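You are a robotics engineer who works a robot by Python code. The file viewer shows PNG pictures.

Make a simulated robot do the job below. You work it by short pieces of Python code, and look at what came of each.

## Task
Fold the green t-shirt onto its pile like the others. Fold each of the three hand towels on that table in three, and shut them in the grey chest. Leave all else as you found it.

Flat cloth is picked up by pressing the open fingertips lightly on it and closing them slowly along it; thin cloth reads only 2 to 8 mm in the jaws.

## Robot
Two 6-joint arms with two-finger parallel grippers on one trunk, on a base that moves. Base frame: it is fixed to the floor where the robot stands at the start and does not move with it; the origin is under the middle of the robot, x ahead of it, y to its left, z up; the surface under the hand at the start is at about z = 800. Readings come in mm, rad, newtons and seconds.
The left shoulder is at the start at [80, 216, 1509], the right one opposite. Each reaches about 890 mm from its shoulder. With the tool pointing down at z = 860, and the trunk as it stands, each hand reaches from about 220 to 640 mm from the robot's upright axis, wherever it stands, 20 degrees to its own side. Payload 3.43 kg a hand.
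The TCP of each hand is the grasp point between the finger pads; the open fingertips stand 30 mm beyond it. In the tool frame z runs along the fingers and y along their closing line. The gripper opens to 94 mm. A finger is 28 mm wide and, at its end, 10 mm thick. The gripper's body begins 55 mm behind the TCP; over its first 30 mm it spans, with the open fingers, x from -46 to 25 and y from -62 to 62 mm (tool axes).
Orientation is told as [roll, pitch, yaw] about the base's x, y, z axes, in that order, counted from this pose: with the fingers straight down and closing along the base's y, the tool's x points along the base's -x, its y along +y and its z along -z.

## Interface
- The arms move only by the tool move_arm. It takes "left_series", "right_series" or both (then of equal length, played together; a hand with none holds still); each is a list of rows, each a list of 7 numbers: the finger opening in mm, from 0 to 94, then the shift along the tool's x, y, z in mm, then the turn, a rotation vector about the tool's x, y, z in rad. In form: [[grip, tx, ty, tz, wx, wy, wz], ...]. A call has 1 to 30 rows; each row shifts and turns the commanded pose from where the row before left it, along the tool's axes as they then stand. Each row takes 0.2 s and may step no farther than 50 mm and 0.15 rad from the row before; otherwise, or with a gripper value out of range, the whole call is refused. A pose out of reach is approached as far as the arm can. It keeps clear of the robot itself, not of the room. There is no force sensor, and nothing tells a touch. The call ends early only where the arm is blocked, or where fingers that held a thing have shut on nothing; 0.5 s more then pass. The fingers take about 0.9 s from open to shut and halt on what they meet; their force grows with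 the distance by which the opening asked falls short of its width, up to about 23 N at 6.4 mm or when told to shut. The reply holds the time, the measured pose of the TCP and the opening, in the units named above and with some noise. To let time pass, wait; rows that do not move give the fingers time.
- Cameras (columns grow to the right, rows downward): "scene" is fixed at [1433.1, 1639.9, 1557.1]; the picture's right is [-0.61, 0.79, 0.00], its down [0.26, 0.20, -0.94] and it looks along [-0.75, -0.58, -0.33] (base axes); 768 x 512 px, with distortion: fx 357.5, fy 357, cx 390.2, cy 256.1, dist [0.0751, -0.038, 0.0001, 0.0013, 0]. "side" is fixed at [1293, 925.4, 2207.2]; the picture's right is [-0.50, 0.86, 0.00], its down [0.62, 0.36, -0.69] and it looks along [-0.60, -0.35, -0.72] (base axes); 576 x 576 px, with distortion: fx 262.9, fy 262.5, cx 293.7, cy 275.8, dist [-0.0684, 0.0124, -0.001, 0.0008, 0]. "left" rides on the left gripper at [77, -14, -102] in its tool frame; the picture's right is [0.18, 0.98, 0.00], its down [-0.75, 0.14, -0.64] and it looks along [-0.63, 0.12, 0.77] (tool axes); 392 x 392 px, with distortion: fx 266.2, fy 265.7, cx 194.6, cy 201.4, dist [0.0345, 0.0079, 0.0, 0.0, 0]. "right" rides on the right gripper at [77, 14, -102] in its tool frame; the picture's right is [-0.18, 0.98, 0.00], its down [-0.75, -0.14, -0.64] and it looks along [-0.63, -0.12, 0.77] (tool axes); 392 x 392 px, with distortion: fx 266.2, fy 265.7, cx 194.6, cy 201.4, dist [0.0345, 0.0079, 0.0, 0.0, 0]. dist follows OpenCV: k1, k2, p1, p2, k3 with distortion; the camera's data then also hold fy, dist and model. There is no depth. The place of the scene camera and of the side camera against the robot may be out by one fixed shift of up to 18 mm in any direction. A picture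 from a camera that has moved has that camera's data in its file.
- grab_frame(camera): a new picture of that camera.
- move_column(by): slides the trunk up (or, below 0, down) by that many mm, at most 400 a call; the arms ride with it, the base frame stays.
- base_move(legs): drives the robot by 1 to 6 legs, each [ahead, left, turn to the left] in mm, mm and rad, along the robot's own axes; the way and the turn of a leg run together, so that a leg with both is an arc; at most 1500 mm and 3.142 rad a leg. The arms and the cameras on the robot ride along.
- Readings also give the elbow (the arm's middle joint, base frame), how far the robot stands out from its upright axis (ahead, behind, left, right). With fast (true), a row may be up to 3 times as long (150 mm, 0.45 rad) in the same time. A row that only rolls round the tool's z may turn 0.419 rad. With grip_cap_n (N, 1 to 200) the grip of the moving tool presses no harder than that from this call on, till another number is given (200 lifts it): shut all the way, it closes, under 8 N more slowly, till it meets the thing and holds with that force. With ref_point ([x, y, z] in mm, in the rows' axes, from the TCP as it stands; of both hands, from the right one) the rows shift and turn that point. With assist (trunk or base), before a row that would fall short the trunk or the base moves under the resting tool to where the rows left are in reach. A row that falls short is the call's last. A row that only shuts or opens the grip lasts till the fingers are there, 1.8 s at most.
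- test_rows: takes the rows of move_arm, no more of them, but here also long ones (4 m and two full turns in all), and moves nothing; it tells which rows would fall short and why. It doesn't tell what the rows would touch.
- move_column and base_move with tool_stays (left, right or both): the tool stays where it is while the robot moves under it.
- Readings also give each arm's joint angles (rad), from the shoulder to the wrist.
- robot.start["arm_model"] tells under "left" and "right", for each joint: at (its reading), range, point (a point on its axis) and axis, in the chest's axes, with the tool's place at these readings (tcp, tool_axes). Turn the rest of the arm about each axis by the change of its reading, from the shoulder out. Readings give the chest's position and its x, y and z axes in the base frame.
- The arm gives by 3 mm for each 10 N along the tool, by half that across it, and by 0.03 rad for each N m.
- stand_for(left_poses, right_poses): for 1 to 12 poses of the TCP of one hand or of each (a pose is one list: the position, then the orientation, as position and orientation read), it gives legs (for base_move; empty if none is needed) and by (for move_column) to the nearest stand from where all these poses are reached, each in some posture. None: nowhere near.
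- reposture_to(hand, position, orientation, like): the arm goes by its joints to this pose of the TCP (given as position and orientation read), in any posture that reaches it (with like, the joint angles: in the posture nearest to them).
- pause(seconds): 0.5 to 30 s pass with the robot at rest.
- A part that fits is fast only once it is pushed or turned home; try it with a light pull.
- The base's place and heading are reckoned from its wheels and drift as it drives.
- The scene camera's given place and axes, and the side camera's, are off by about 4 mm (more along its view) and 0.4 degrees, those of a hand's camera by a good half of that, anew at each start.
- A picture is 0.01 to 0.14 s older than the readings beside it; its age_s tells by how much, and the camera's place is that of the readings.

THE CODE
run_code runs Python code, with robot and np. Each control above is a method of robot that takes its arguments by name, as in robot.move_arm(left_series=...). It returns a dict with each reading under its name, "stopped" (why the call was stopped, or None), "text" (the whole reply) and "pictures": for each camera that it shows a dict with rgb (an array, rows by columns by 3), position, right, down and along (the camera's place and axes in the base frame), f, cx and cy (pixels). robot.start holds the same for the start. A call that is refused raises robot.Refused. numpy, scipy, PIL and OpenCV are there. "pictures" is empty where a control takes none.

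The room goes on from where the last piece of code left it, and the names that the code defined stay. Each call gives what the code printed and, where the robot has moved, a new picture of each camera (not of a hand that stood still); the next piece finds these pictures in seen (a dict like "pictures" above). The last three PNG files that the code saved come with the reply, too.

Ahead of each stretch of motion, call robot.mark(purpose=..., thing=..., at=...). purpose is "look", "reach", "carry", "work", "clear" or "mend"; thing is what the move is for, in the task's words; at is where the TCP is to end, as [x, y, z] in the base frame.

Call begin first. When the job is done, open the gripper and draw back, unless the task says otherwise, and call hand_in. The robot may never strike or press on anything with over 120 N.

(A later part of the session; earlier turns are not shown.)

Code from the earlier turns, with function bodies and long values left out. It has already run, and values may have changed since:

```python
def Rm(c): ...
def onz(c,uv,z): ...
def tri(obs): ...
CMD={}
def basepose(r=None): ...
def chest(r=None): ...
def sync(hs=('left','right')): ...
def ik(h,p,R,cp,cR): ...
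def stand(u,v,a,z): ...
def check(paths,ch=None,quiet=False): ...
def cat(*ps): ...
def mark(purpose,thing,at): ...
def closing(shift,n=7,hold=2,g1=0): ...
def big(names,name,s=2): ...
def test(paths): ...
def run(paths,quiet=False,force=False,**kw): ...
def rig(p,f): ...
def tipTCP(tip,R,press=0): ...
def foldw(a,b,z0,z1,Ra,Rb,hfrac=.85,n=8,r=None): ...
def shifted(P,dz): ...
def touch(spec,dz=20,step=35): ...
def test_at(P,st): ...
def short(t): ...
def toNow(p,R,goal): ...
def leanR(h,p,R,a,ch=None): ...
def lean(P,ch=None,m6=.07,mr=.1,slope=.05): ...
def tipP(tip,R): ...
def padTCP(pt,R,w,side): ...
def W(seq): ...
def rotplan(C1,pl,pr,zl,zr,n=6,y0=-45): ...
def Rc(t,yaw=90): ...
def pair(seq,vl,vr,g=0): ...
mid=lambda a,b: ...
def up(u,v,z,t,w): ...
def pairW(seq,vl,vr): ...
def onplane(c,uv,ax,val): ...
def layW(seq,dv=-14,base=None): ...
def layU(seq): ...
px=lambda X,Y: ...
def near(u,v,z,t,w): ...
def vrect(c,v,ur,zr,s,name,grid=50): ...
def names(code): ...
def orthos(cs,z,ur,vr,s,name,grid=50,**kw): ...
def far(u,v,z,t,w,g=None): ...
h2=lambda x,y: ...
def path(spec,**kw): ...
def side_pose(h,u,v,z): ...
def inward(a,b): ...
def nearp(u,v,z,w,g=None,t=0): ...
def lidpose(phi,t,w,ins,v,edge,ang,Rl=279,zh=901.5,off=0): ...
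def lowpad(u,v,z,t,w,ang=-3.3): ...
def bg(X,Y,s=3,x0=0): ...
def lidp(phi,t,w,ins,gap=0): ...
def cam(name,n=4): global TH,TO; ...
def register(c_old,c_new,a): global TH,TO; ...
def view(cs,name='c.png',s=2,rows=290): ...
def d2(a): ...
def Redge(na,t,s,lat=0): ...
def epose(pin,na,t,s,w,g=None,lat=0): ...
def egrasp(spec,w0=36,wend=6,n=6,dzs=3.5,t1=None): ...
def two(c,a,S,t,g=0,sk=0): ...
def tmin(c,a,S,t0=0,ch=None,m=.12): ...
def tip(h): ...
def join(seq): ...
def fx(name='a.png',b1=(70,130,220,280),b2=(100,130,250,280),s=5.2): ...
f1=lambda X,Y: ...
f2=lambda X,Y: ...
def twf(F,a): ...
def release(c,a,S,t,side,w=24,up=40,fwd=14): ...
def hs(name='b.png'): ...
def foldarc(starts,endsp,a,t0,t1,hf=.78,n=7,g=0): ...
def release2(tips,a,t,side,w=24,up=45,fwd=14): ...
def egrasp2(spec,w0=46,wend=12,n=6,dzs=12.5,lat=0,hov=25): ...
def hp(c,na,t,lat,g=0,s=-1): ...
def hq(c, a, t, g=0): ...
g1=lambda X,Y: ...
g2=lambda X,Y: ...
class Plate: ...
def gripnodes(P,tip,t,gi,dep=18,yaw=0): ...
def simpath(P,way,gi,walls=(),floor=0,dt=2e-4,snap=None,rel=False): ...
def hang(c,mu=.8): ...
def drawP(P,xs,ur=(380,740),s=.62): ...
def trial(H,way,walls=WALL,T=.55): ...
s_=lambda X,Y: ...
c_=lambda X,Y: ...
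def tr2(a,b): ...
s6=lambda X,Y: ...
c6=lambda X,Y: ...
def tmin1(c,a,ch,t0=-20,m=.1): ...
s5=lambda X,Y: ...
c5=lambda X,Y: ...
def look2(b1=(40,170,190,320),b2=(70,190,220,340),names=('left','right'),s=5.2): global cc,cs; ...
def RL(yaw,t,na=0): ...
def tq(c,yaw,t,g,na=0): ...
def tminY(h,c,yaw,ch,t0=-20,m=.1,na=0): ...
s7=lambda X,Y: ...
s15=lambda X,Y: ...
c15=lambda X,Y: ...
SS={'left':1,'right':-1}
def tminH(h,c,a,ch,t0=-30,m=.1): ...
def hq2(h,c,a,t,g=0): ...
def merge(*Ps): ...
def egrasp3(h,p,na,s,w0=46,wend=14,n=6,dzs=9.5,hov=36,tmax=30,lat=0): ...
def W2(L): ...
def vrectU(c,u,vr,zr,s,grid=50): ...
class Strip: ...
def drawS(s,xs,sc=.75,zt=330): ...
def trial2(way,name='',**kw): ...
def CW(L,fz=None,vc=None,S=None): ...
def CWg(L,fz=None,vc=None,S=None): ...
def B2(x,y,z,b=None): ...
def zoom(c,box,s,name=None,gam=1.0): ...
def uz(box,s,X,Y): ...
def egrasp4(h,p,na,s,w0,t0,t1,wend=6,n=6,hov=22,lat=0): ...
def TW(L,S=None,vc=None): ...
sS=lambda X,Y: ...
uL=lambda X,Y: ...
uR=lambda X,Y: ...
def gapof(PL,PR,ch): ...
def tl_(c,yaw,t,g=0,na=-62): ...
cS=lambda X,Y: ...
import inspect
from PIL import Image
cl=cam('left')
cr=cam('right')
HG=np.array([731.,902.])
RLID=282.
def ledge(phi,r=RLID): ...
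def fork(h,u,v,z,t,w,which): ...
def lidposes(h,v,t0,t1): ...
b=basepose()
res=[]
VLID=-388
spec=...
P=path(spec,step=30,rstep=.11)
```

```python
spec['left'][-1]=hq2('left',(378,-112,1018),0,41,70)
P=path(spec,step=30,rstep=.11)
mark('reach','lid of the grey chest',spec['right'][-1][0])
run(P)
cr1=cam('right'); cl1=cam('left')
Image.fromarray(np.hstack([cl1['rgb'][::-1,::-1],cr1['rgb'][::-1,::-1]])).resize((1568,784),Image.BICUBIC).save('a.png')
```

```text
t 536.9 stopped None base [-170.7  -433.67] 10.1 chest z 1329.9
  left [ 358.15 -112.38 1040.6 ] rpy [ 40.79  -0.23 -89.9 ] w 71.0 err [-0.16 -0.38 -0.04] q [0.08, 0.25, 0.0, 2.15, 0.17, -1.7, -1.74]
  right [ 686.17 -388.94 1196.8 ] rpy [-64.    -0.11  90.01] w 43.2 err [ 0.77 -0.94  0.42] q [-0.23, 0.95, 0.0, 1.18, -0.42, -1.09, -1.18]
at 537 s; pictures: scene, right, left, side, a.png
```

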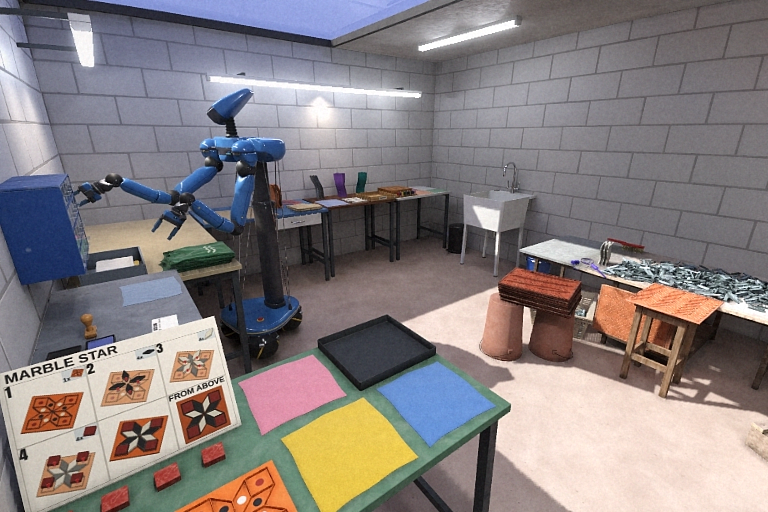

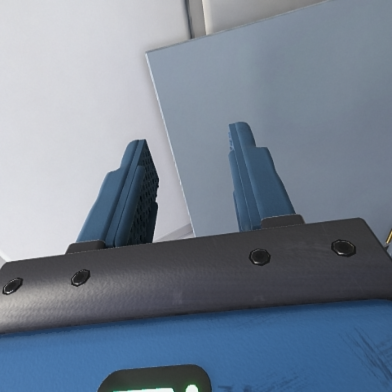

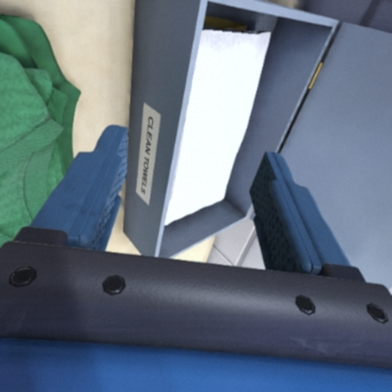

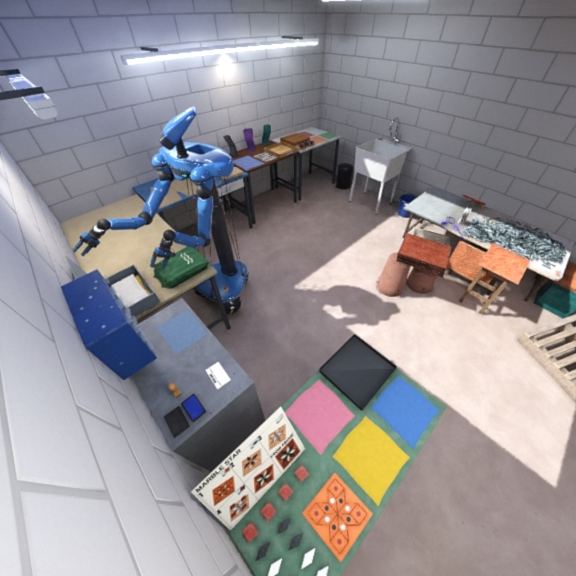

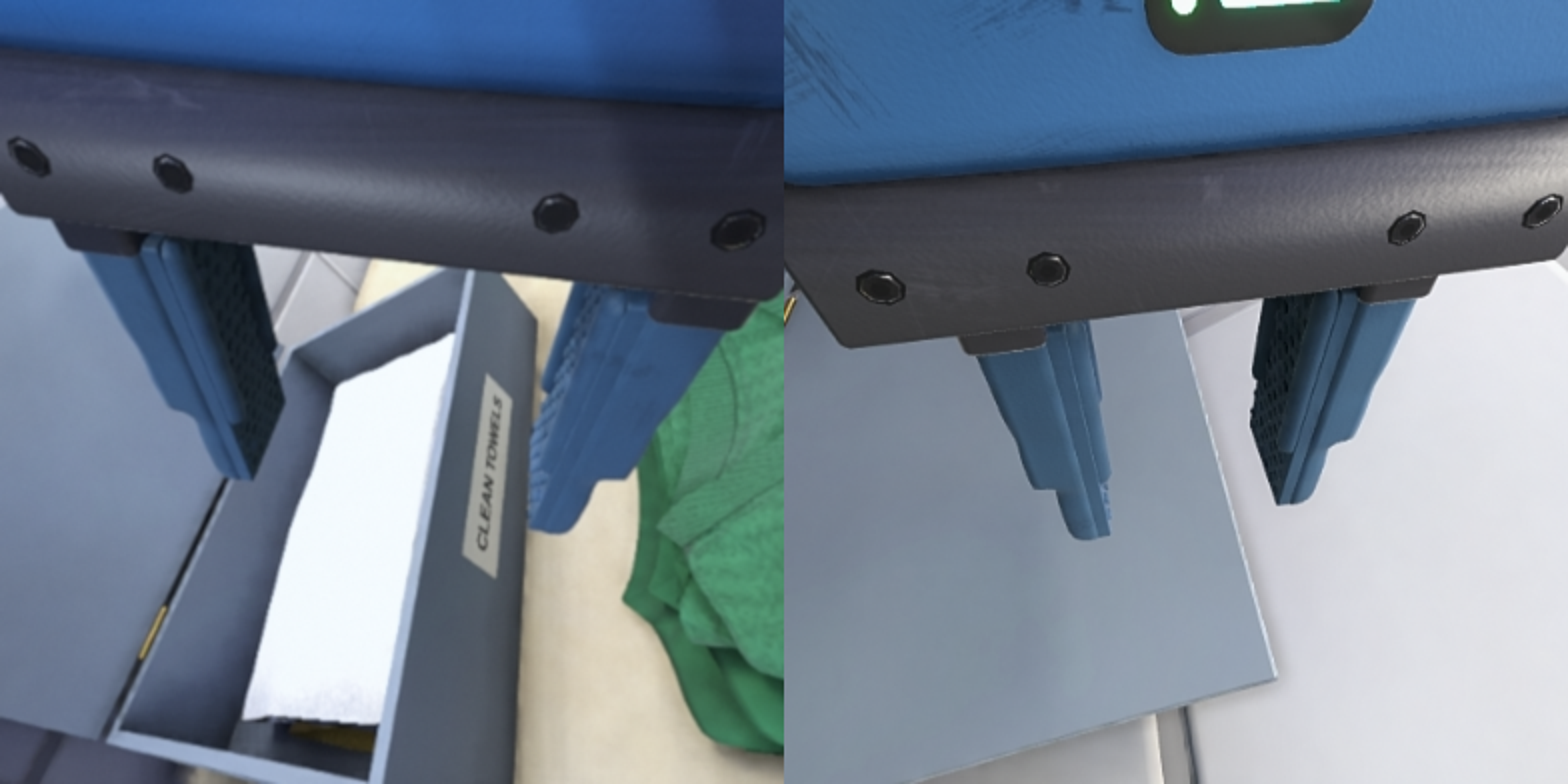

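```python
c=cr1
Image.fromarray(c['rgb'][20:110,110:230]).resize((1200,900),Image.BICUBIC).save('a.png')
print(c['position'])
for z in (1174,1178,1182): print(z,onz(c,(146,53),z),onz(c,(194,236),z))
for v in (-416,-420,-424): print(v,onplane(c,(146.5,53),1,v),onplane(c,(325,1),1,v))
c=cl1
print('L: back-left rim corner',onz(c,(391-108/2,391-741/2),900),'front-right',onz(c,(391-472/2,391-272/2),900),'back-right',onz(c,(391-290/2,391-352/2),900),'hinge',onz(c,(391-152/2,391-632/2),902))
```

```text
[ 588.43 -466.85 1227.6 ]
1174 [[ 789.12 -433.73 1174.  ]] [[ 799.28 -239.5  1174.  ]]
1178 [[ 774.14 -436.2  1178.  ]] [[ 783.54 -256.46 1178.  ]]
1182 [[ 759.16 -438.68 1182.  ]] [[ 767.81 -273.43 1182.  ]]
-416 [[ 895.8  -416.   1144.99]] [[ 862.39 -416.    943.55]]
-420 [[ 871.62 -420.   1151.49]] [[ 840.84 -420.    965.89]]
-424 [[ 847.44 -424.   1157.99]] [[ 819.28 -424.    988.24]]
L: back-left rim corner [[727.13 -49.07 900.  ]] front-right [[ 461.43 -387.12  900.  ]] back-right [[ 710.   -414.73  900.  ]] hinge [[ 732.13 -118.31  902.  ]]
at 537 s; pictures: a.png
```

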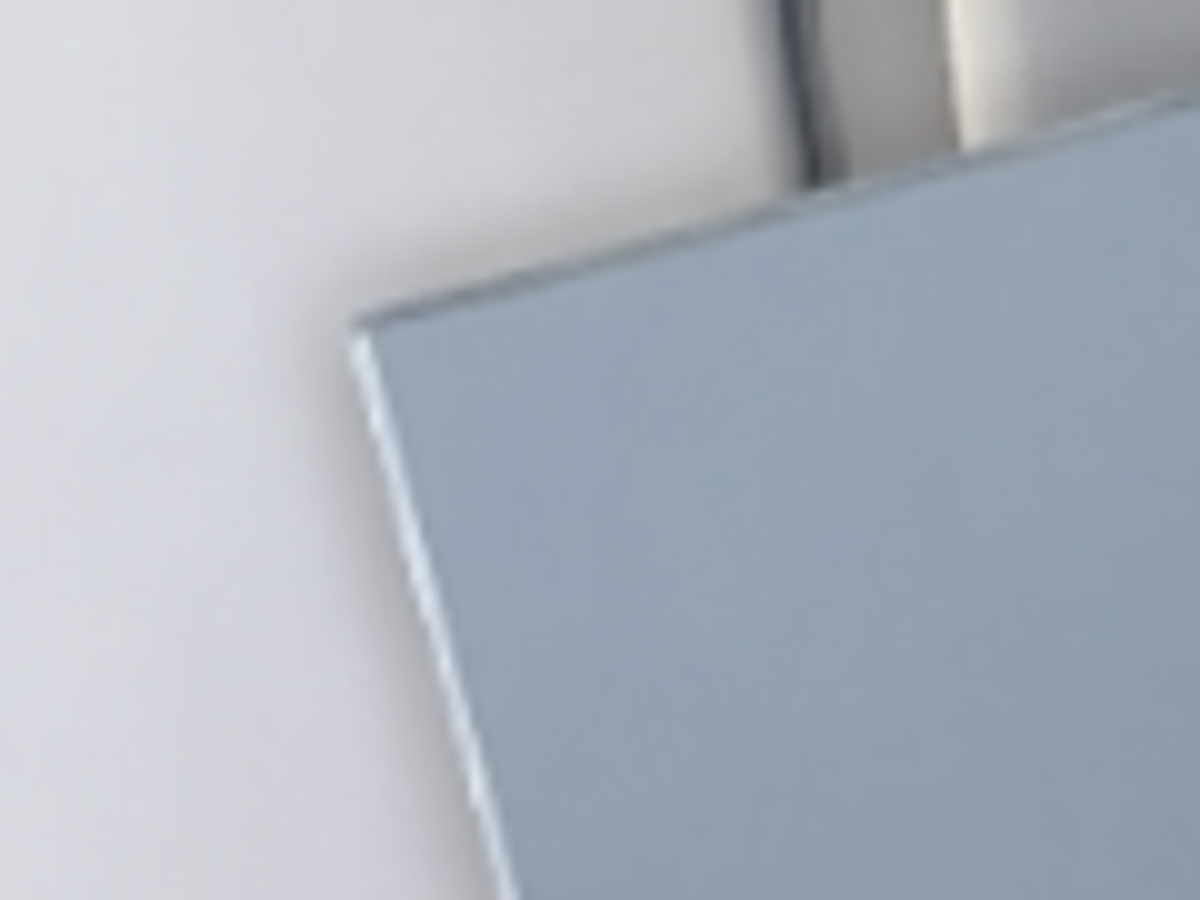

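```python
q=fork('right',765,VLID-4,1210,64,44,1); VLID=-392
mark('reach','lid of the grey chest',q[0])
run(path({'right':[q]},step=16))
cr2=cam('right')
Image.fromarray(cr2['rgb'][20:230,100:280]).resize((900,1050),Image.BICUBIC).save('a.png')
```

```text
t 538.2 stopped None base [-170.6  -433.64] 10.1 chest z 1329.9
  left [ 358.53 -112.26 1041.2 ] rpy [ 40.79  -0.23 -89.9 ] w 71.0 err [ 0.22 -0.26  0.56] q [0.08, 0.25, 0.0, 2.15, 0.17, -1.7, -1.74]
  right [ 728.87 -392.84 1202.9 ] rpy [-64.    -0.11  90.01] w 43.2 err [ 0.48 -0.84 -0.48] q [-0.2, 1.09, 0.0, 0.91, -0.42, -0.96, -1.14]
at 538 s; pictures: scene, right, side, a.png
```

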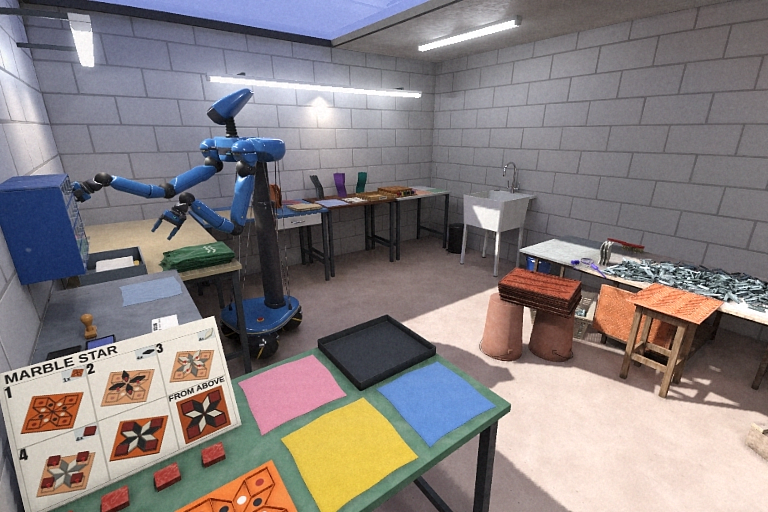

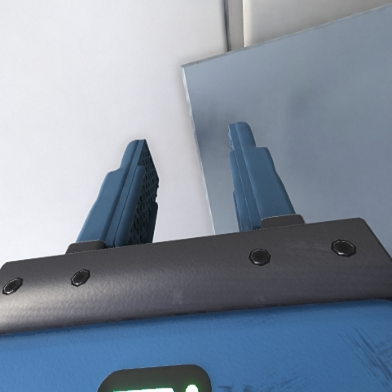

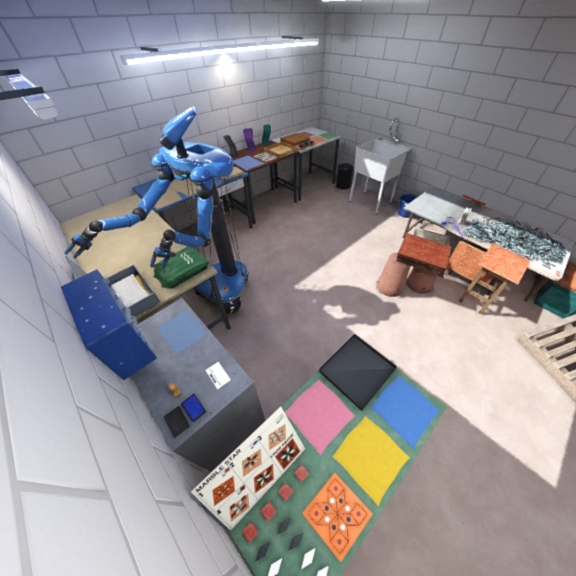

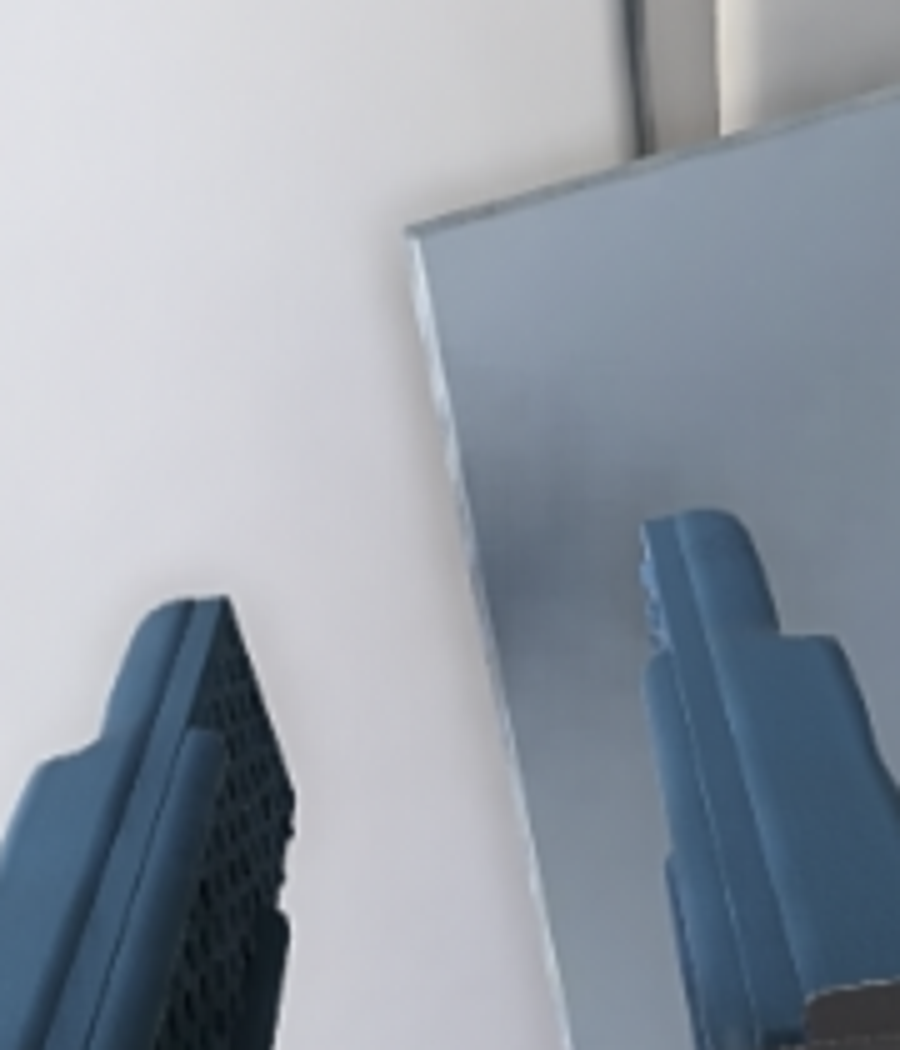

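```python
A=Image.fromarray(cr1['rgb'][43:63,136:160]).resize((720,600),Image.BICUBIC); B_=Image.fromarray(cr2['rgb'][56:76,172:196]).resize((720,600),Image.BICUBIC)
Image.fromarray(np.hstack([np.array(A),np.array(B_)])).save('a.png')
f1=lambda X,Y:(110+X/10-.5,20+Y/10-.5); f2=lambda X,Y:(100+X/5-.5,20+Y/5-.5)
print('front corner',tri([(cr1,f1(368,333)),(cr2,f2(419,239))]))
print('back corner',tri([(cr1,f1(350,318)),(cr2,f2(405,228))]))
# the wall's horizontal joint: intersect the two sight planes
def ray(c,uv): return onplane(c,uv,0,1000)[0]-c['position']
def line2(c1,a1,b1,c2,a2,b2,v):
    n1=np.cross(ray(c1,a1),ray(c1,b1)); n2=np.cross(ray(c2,a2),ray(c2,b2))
    return np.linalg.solve(np.array([n1,n2,[0,1,0]]),[n1@c1['position'],n2@c2['position'],v])
def edgecol(c,row,c0,c1,sg):
    g=c['rgb'][row-1:row+2,c0:c1].astype(float).mean((0,2)); d=sg*np.diff(g); i=int(np.argmax(d)); 
    o=0 if i in (0,len(d)-1) else .5*(d[i-1]-d[i+1])/(d[i-1]-2*d[i]+d[i+1]); return (c0+i+.5+o,row)
for sg,(r1,r2) in ((-1,((180,195),(218,232))),(1,((197,212),(238,252)))):
    a1,b1=edgecol(cr1,3,*r1,sg),edgecol(cr1,30,*r1,sg); a2,b2=edgecol(cr2,3,*r2,sg),edgecol(cr2,42,*r2,sg)
    print(a1,b1,a2,b2,line2(cr1,a1,b1,cr2,a2,b2,-448))
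# finger tip corner as the camera sees it
p,R,g=CMD['right']; print('upper pad tip, near corner',onplane(cr2,f2(228,596),1,VLID-1-14),onplane(cr2,f2(228,596),1,VLID-1-11),'lower',onplane(cr2,f2(642,520),1,VLID-1-11))
```

```text
front corner (array([ 774.01, -436.21, 1177.86]), [0.08643578741881765, 0.08643578741897057])
back corner (array([ 778.03, -436.64, 1177.64]), [0.046053212821202553, 0.04605321282127342])
Traceback (most recent call last):
  File "code242", line 7, in ray
    def ray(c,uv): return onplane(c,uv,0,1000)[0]-c['position']
                          ~~~~~~~^^^^^^^^^^^^^
  File "code62", line 3, in onplane
    d=ray(c,uv); t=(val-c['position'][ax])/d[:,ax]; return c['position']+d*t[:,None]
  File "code242", line 7, in ray
    def ray(c,uv): return onplane(c,uv,0,1000)[0]-c['position']
                          ~~~~~~~^^^^^^^^^^^^^
  File "code62", line 3, in onplane
    d=ray(c,uv); t=(val-c['position'][ax])/d[:,ax]; return c['position']+d*t[:,None]
RecursionError: maximum recursion depth exceeded
at 538 s; pictures: a.png
```

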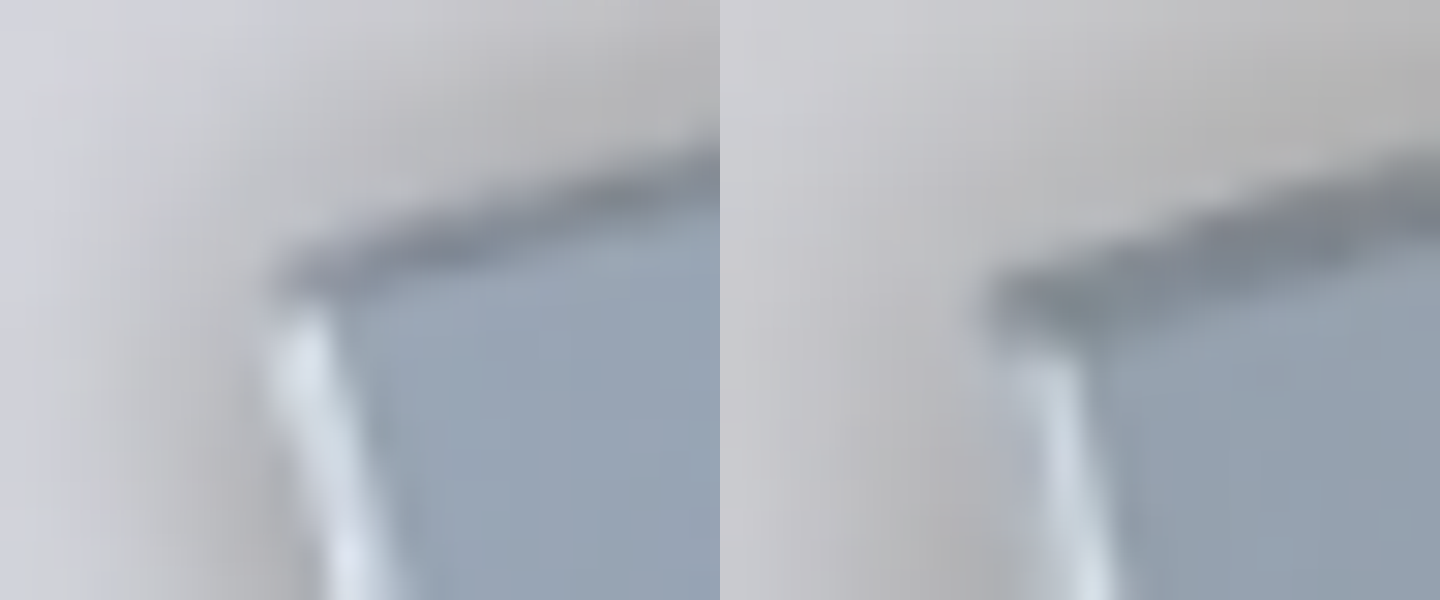

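```python
import cv2
print({k:v for k,v in cr2.items() if k!='rgb'})
def ray(c,uv):
    Km=np.array([[c['f'],0,c['cx']],[0,c.get('fy',c['f']),c['cy']],[0,0,1.]])
    x=cv2.undistortPoints(np.array(uv,float).reshape(-1,1,2),Km,np.array(c.get('dist',[0]*5),float)).reshape(-1,2)
    d=np.c_[x,np.ones(len(x))]@Rm(c); return d/np.linalg.norm(d,axis=1,keepdims=True)
print('check',onz(cr1,(146,53),1178),'was [774.14 -436.2]',tri([(cr1,f1(368,333)),(cr2,f2(419,239))]))
def line2(c1,a1,b1,c2,a2,b2,v):
    n1=np.cross(ray(c1,a1)[0],ray(c1,b1)[0]); n2=np.cross(ray(c2,a2)[0],ray(c2,b2)[0])
    return np.linalg.solve(np.array([n1,n2,[0,1,0]]),[n1@c1['position'],n2@c2['position'],v])
for sg,(r1,r2) in ((-1,((180,195),(218,232))),(1,((197,212),(238,252)))):
    a1,b1=edgecol(cr1,3,*r1,sg),edgecol(cr1,30,*r1,sg); a2,b2=edgecol(cr2,3,*r2,sg),edgecol(cr2,42,*r2,sg)
    print(a1,b1,a2,b2,line2(cr1,a1,b1,cr2,a2,b2,-448))
print('upper pad tip, near corner',onplane(cr2,f2(228,596),1,VLID-1-14),onplane(cr2,f2(228,596),1,VLID-1-11),'lower',onplane(cr2,f2(642,520),1,VLID-1-11))
print('edge',onz(cr2,f2(505,700),1177.8),onz(cr2,f2(572,1045),1177.8))
```

```text
{'position': array([ 631.13, -470.75, 1233.6 ]), 'right': array([-0.43,  0.19, -0.88]), 'down': array([-0.51,  0.75,  0.41]), 'along': array([ 0.74,  0.63, -0.23]), 'f': 266.2, 'cx': 194.6, 'cy': 201.4, 'fy': 265.7, 'dist': array([0.03, 0.01, 0.  , 0.  , 0.  ]), 'model': 'radial', 'age_s': 0.04}
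check [[ 774.14 -436.2  1178.  ]] was [774.14 -436.2] (array([ 774.01, -436.21, 1177.86]), [0.0864357822065465, 0.0864357822063687])
(np.float64(184.22340425531914), 3) (np.float64(188.0), 30) (np.float64(223.15434782608696), 3) (np.float64(226.1913214990138), 42) [ 801.47 -448.   1135.04]
(np.float64(201.85204081632654), 3) (np.float64(205.19), 30) (np.float64(242.40753424657535), 3) (np.float64(243.5084745762712), 42) [ 804.45 -448.   1120.01]
upper pad tip, near corner [[ 774.58 -407.   1209.1 ]] [[ 781.33 -404.   1207.94]] lower [[ 759.97 -404.   1163.2 ]]
edge [[ 776.47 -378.47 1177.8 ]] [[ 778.06 -309.75 1177.8 ]]
at 538 s; pictures: none, as the robot has not moved
```

```python
L=[fork('right',777,VLID,1197,63,50,1),fork('right',783,VLID,1187,62,50,1),fork('right',784,VLID,1180,62,50,1),fork('right',784,VLID,1174,62,50,1)]
mark('reach','lid of the grey chest',L[-1][0])
run(path({'right':L},step=7))
cr3=cam('right')
Image.fromarray(cr3['rgb'][40:230,90:280]).resize((950,950),Image.BICUBIC).save('a.png')
```

```text
t 540.2 stopped None base [-170.6  -433.64] 10.1 chest z 1329.9
  left [ 358.31 -112.54 1041.4 ] rpy [ 40.79  -0.23 -89.9 ] w 71.0 err [-0.01 -0.54  0.76] q [0.08, 0.25, 0.0, 2.15, 0.17, -1.7, -1.74]
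  right [ 746.08 -392.81 1167.1 ] rpy [-62.28  -0.29  89.89] w 49.8 err [ 0.3  -0.81  1.09] q [-0.19, 1.15, 0.0, 0.69, -0.44, -0.83, -1.08]
at 540 s; pictures: scene, right, side, a.png
```

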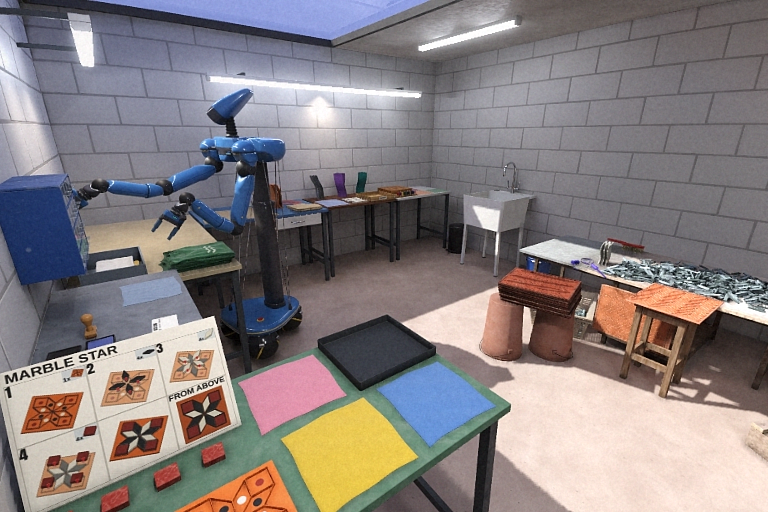

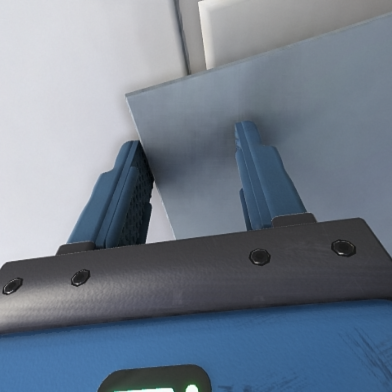

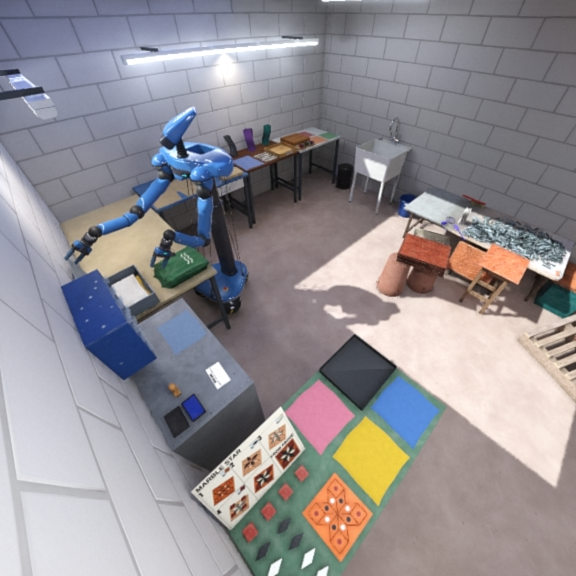

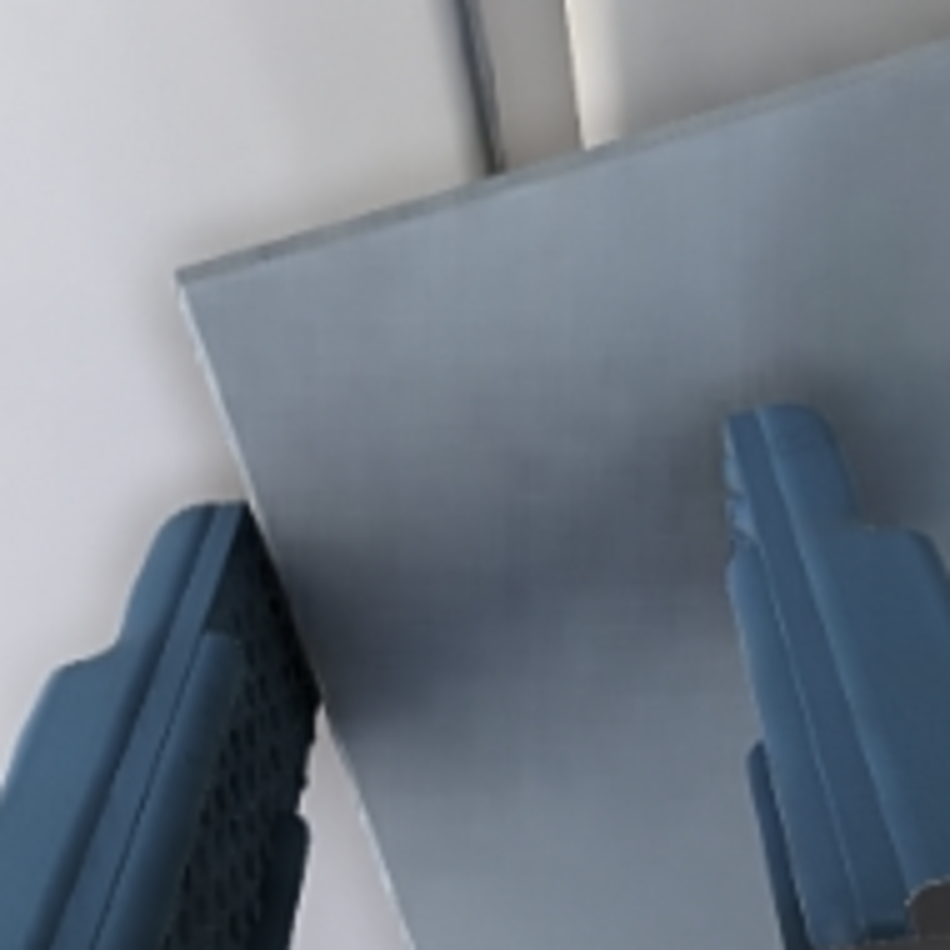

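```python
f3=lambda X,Y:(90+X/5-.5,40+Y/5-.5)
print('corner',tri([(cr1,f1(368,333)),(cr2,f2(419,239)),(cr3,f3(186,283))]))
HG=np.array([722.,902.])
L=[]
for a,r in ((102.3,278.6),(101.3,278.3),(99.8,278),(97.5,277.8),(95,277.5),(92.5,277.3),(90,277.1),(88,277),(86.5,277)):
    e=ledge(a,r); L.append(fork('right',e[0],VLID,e[1],62,50,1))
mark('work','lid of the grey chest',L[-1][0])
run({'right':L})
cr4=cam('right')
Image.fromarray(cr4['rgb'][0:240,60:340]).resize((1120,960),Image.BICUBIC).save('a.png')
```

```text
corner (array([ 777.1 , -435.58, 1176.74]), [0.296512139601126, 0.18878825933926727, 0.2041424568611821])
t 542.4 stopped None base [-170.7  -433.67] 10.1 chest z 1329.8
  left [ 358.57 -112.35 1041.3 ] rpy [ 40.79  -0.23 -89.9 ] w 71.0 err [ 0.25 -0.35  0.66] q [0.08, 0.25, 0.0, 2.15, 0.17, -1.7, -1.74]
  right [ 666.76 -392.61 1169.8 ] rpy [-62.11  -0.17  89.89] w 49.2 err [-0.1  -0.61 -0.69] q [-0.24, 0.87, 0.0, 1.27, -0.4, -1.13, -1.18]
at 542 s; pictures: scene, right, side, a.png
```

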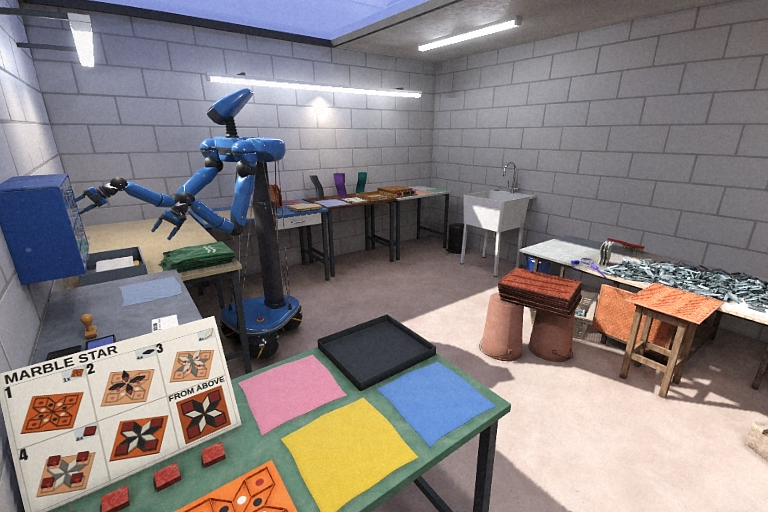

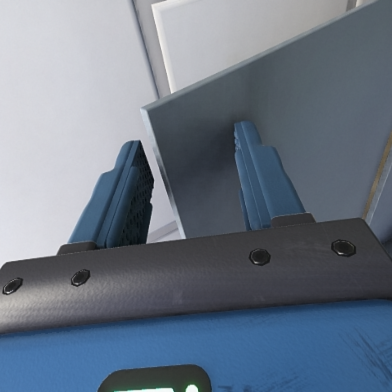

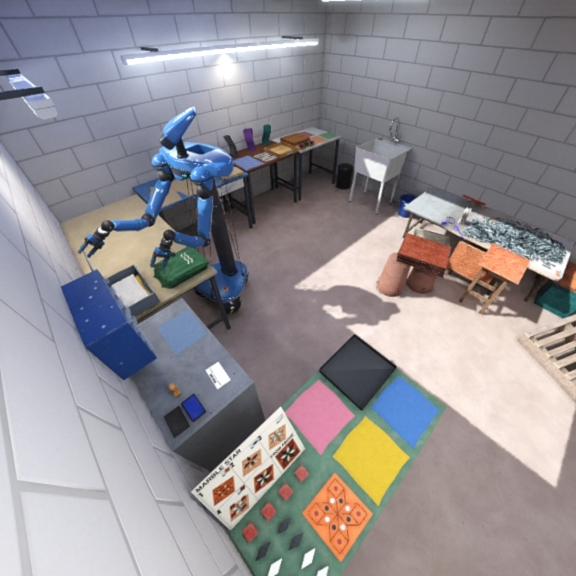

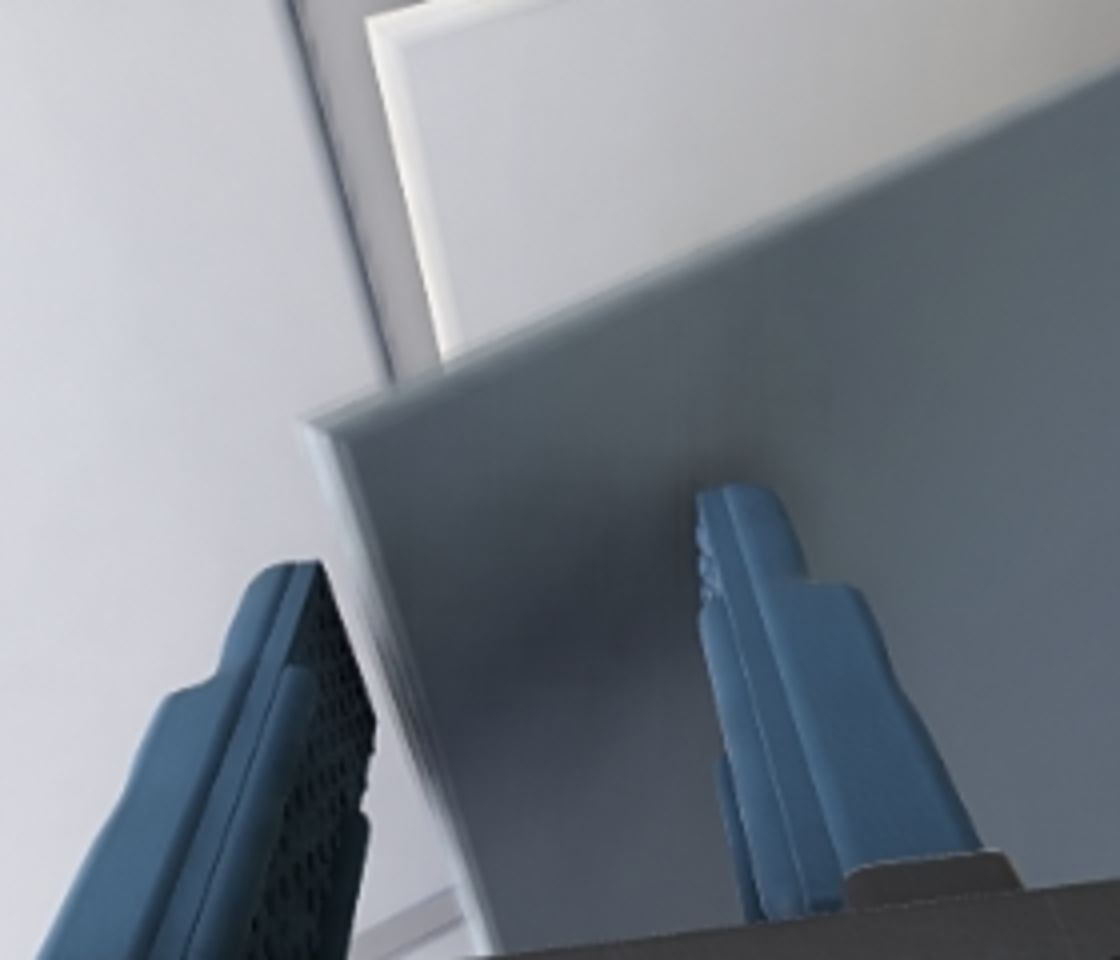

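```python
def lidlow(phi,t,ins,w=50,RL_=281.):
    ph=np.radians(phi); r=np.array([-np.cos(ph),np.sin(ph)]); n=np.array([np.sin(ph),np.cos(ph)])
    e=HG+RL_*r-2*n; tt=np.radians(t); z=np.array([np.sin(tt),-np.cos(tt)])
    tp=e+ins*z if phi<90-t else e-ins*r
    return fork('right',tp[0],VLID,tp[1],t,w,-1)
L=[lidlow(*a) for a in ((78,62,43),(74.5,62,40),(70,62,37),(65,62,34),(60,61.5,32),(55,61,30),(50,60.5,28),(45,60,27),(40,59,26),(35,58,25),(30,57,24),(25,56,23),(20,55,22),(16,54.5,21),(12,54,20),(9,53.5,20),(7,53,20))]
for p,R,g in L[::4]: print(np.round(p+30*R[:,2]))
P={'right':L}; check(P)
mark('work','lid of the grey chest',L[-1][0])
run(P)
cr5=cam('right'); cl5=cam('left')
Image.fromarray(cr5['rgb'][0:250,40:392]).resize((1408,1000),Image.BICUBIC).save('a.png')
```

```text
[ 682. -392. 1156.]
[ 608. -392. 1139.]
[ 538. -392. 1086.]
[ 490. -392. 1004.]
[ 474. -392.  942.]
right 17 rows {} elbow z 983
t 546.2 stopped None base [-170.6  -433.64] 10.1 chest z 1329.9
  left [ 358.73 -112.19 1041.1 ] rpy [ 40.79  -0.23 -89.9 ] w 71.0 err [ 0.41 -0.19  0.46] q [0.08, 0.25, 0.0, 2.15, 0.17, -1.7, -1.74]
  right [ 449.66 -392.52  959.3 ] rpy [-52.88  -0.11  90.01] w 49.5 err [-0.25 -0.52 -0.94] q [-0.43, 0.2, 0.0, 1.8, -0.51, -1.22, -0.98]
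at 546 s; pictures: scene, right, side, a.png
```

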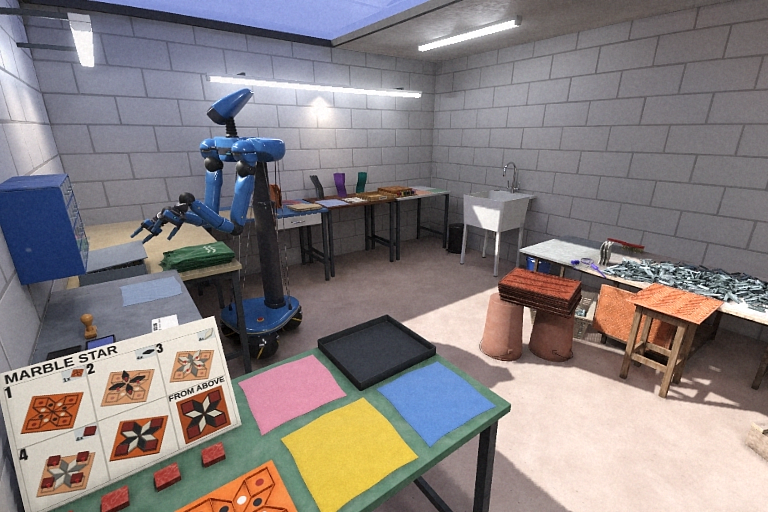

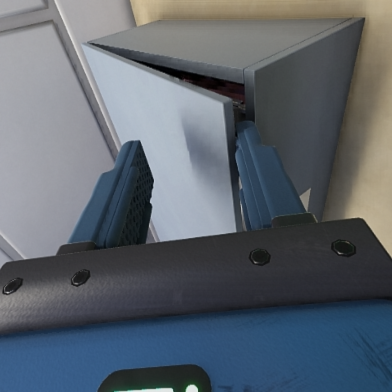

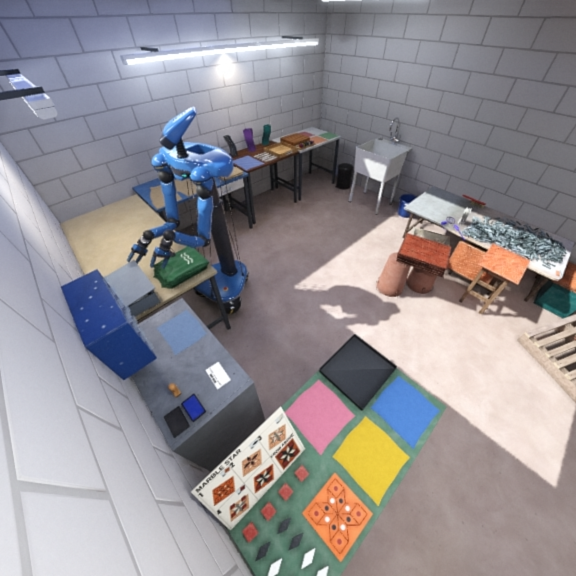

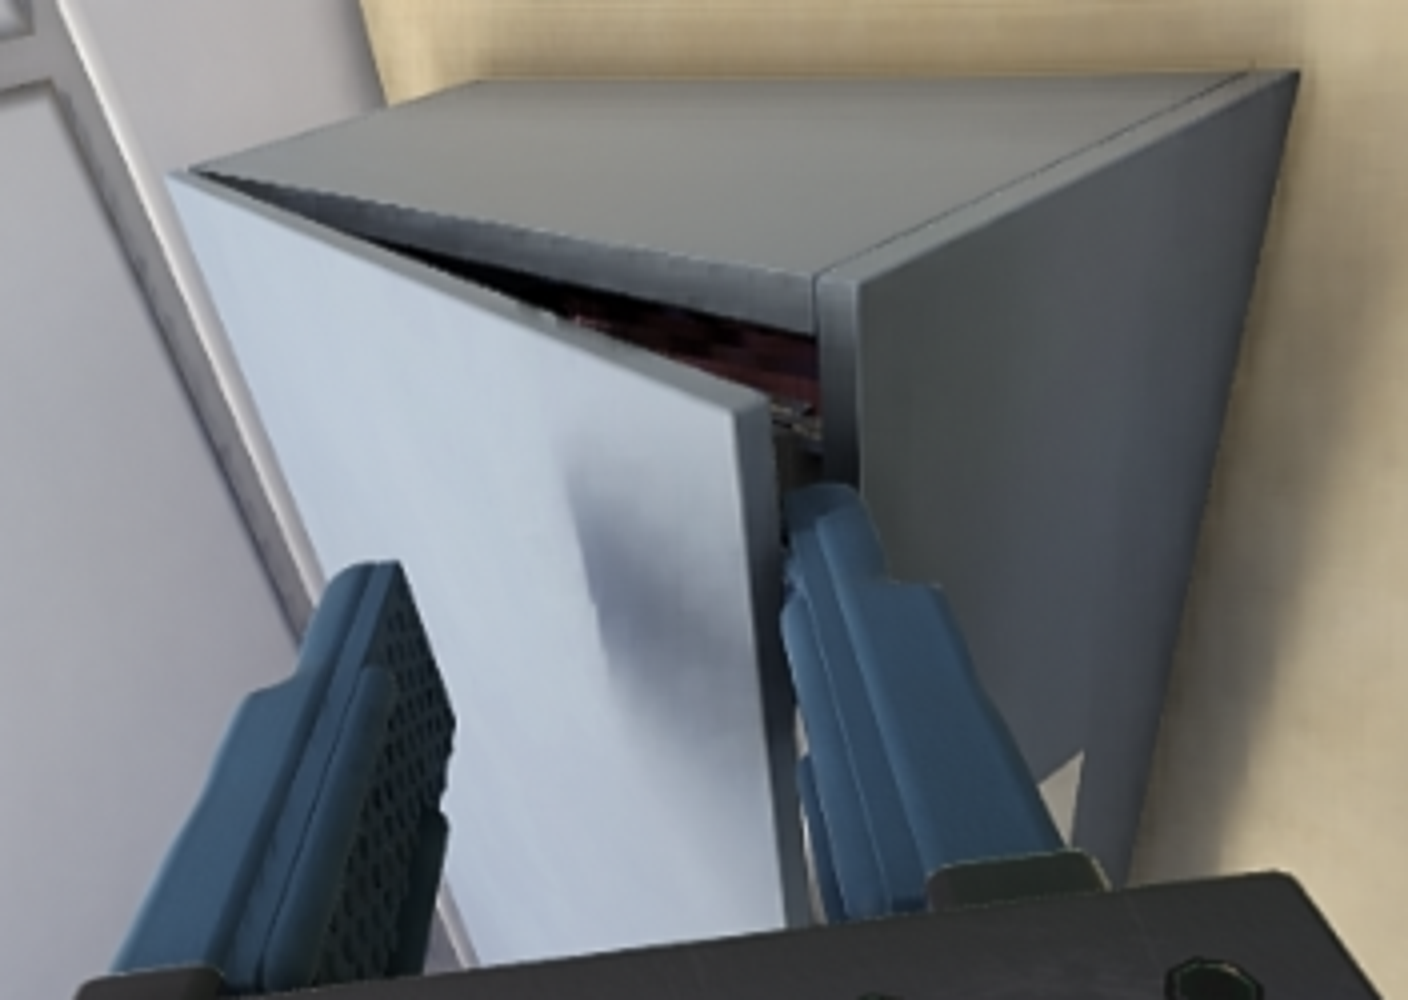

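```python
f5=lambda X,Y:(40+X/4-.5,Y/4-.5)
print('front corner top',onz(cr5,f5(860,284),900),'bottom',onz(cr5,f5(1299,70),800),'back bottom',onz(cr5,f5(478,82),800),'back top',onz(cr5,f5(190,168),900),'front rim',onz(cr5,f5(860,480),900))
vv=onz(cr5,f5(860,284),900)[0][1]
print('lid corner under/top',onplane(cr5,f5(769,396),1,vv),onplane(cr5,f5(731,411),1,vv))
p,R,g=CMD['right']; print('lower pad tip cmd',p+30*R[:,2]-25*np.array([np.cos(np.radians(53)),0,np.sin(np.radians(53))]))
print('seen',onplane(cr5,f5(783,492),1,-410),onplane(cr5,f5(783,492),1,-406))
```

```text
front corner top [[ 464.83 -428.11  900.  ]] bottom [[ 466.26 -427.92  800.  ]] back bottom [[ 724.22 -434.69  800.  ]] back top [[ 721.2 -435.3  900. ]] front rim [[ 466.23 -401.39  900.  ]]
lid corner under/top [[ 448.01 -428.11  931.58]] [[ 448.84 -428.11  936.3 ]]
Traceback (most recent call last):
  File "code247", line 5, in <module>
    p,R,g=CMD['right']; print('lower pad tip cmd',p+30*R[:,2]-25*np.array([np.cos(np.radians(53)),0,np.sin(np.radians(53))]))
    ^^^^^
ValueError: not enough values to unpack (expected 3, got 2)
at 546 s; pictures: none, as the robot has not moved
```

```python
L=[fork('right',u,VLID,z,53,50,-1) for u,z in ((458,913),(457.5,905),(457.5,899),(457.5,895),(457.5,892),(457.3,889.5),(457,887))]
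mark('work','lid of the grey chest',L[-1][0])
run({'right':L})
A=[fork('right',449,VLID,892,53,50,-1),fork('right',438,VLID,900,53,50,-1),fork('right',424,VLID,912,53,50,-1)]
Bq=[hq2('right',(410,-400,975),0,50,65),hq2('right',(365,-420,1020),0,46,80)]
P=cat({'right':A},path({'right':Bq},step=28,starts={'right':A[-1]})); check(P)
mark('clear','lid of the grey chest',Bq[-1][0])
run(P)
look2((55,180,205,330),(75,200,225,350),s=5.2)
```

```text
t 547.9 stopped None base [-170.6  -433.64] 10.1 chest z 1329.9
  left [ 358.63 -112.22 1041.1 ] rpy [ 40.79  -0.23 -89.9 ] w 71.0 err [ 0.31 -0.22  0.46] q [0.08, 0.25, 0.0, 2.15, 0.17, -1.7, -1.74]
  right [ 448.01 -392.94  925.3 ] rpy [-52.88  -0.11  90.01] w 49.2 err [-0.08 -0.94  0.28] q [-0.43, 0.18, 0.0, 1.73, -0.53, -1.14, -0.93]
right 9 rows {} elbow z 975
t 550.1 stopped None base [-170.7  -433.67] 10.1 chest z 1329.8
  left [ 358.34 -112.32 1041.3 ] rpy [ 40.79  -0.23 -89.9 ] w 71.0 err [ 0.03 -0.32  0.66] q [0.08, 0.25, 0.0, 2.15, 0.17, -1.7, -1.74]
  right [ 343.06 -420.97 1041.  ] rpy [-46.18  -0.23  90.18] w 80.2 err [-0.36 -0.97  0.16] q [-0.52, 0.12, 0.0, 2.27, -0.48, -1.7, -1.12]
at 550 s; pictures: scene, right, side, a.png, b.png
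```

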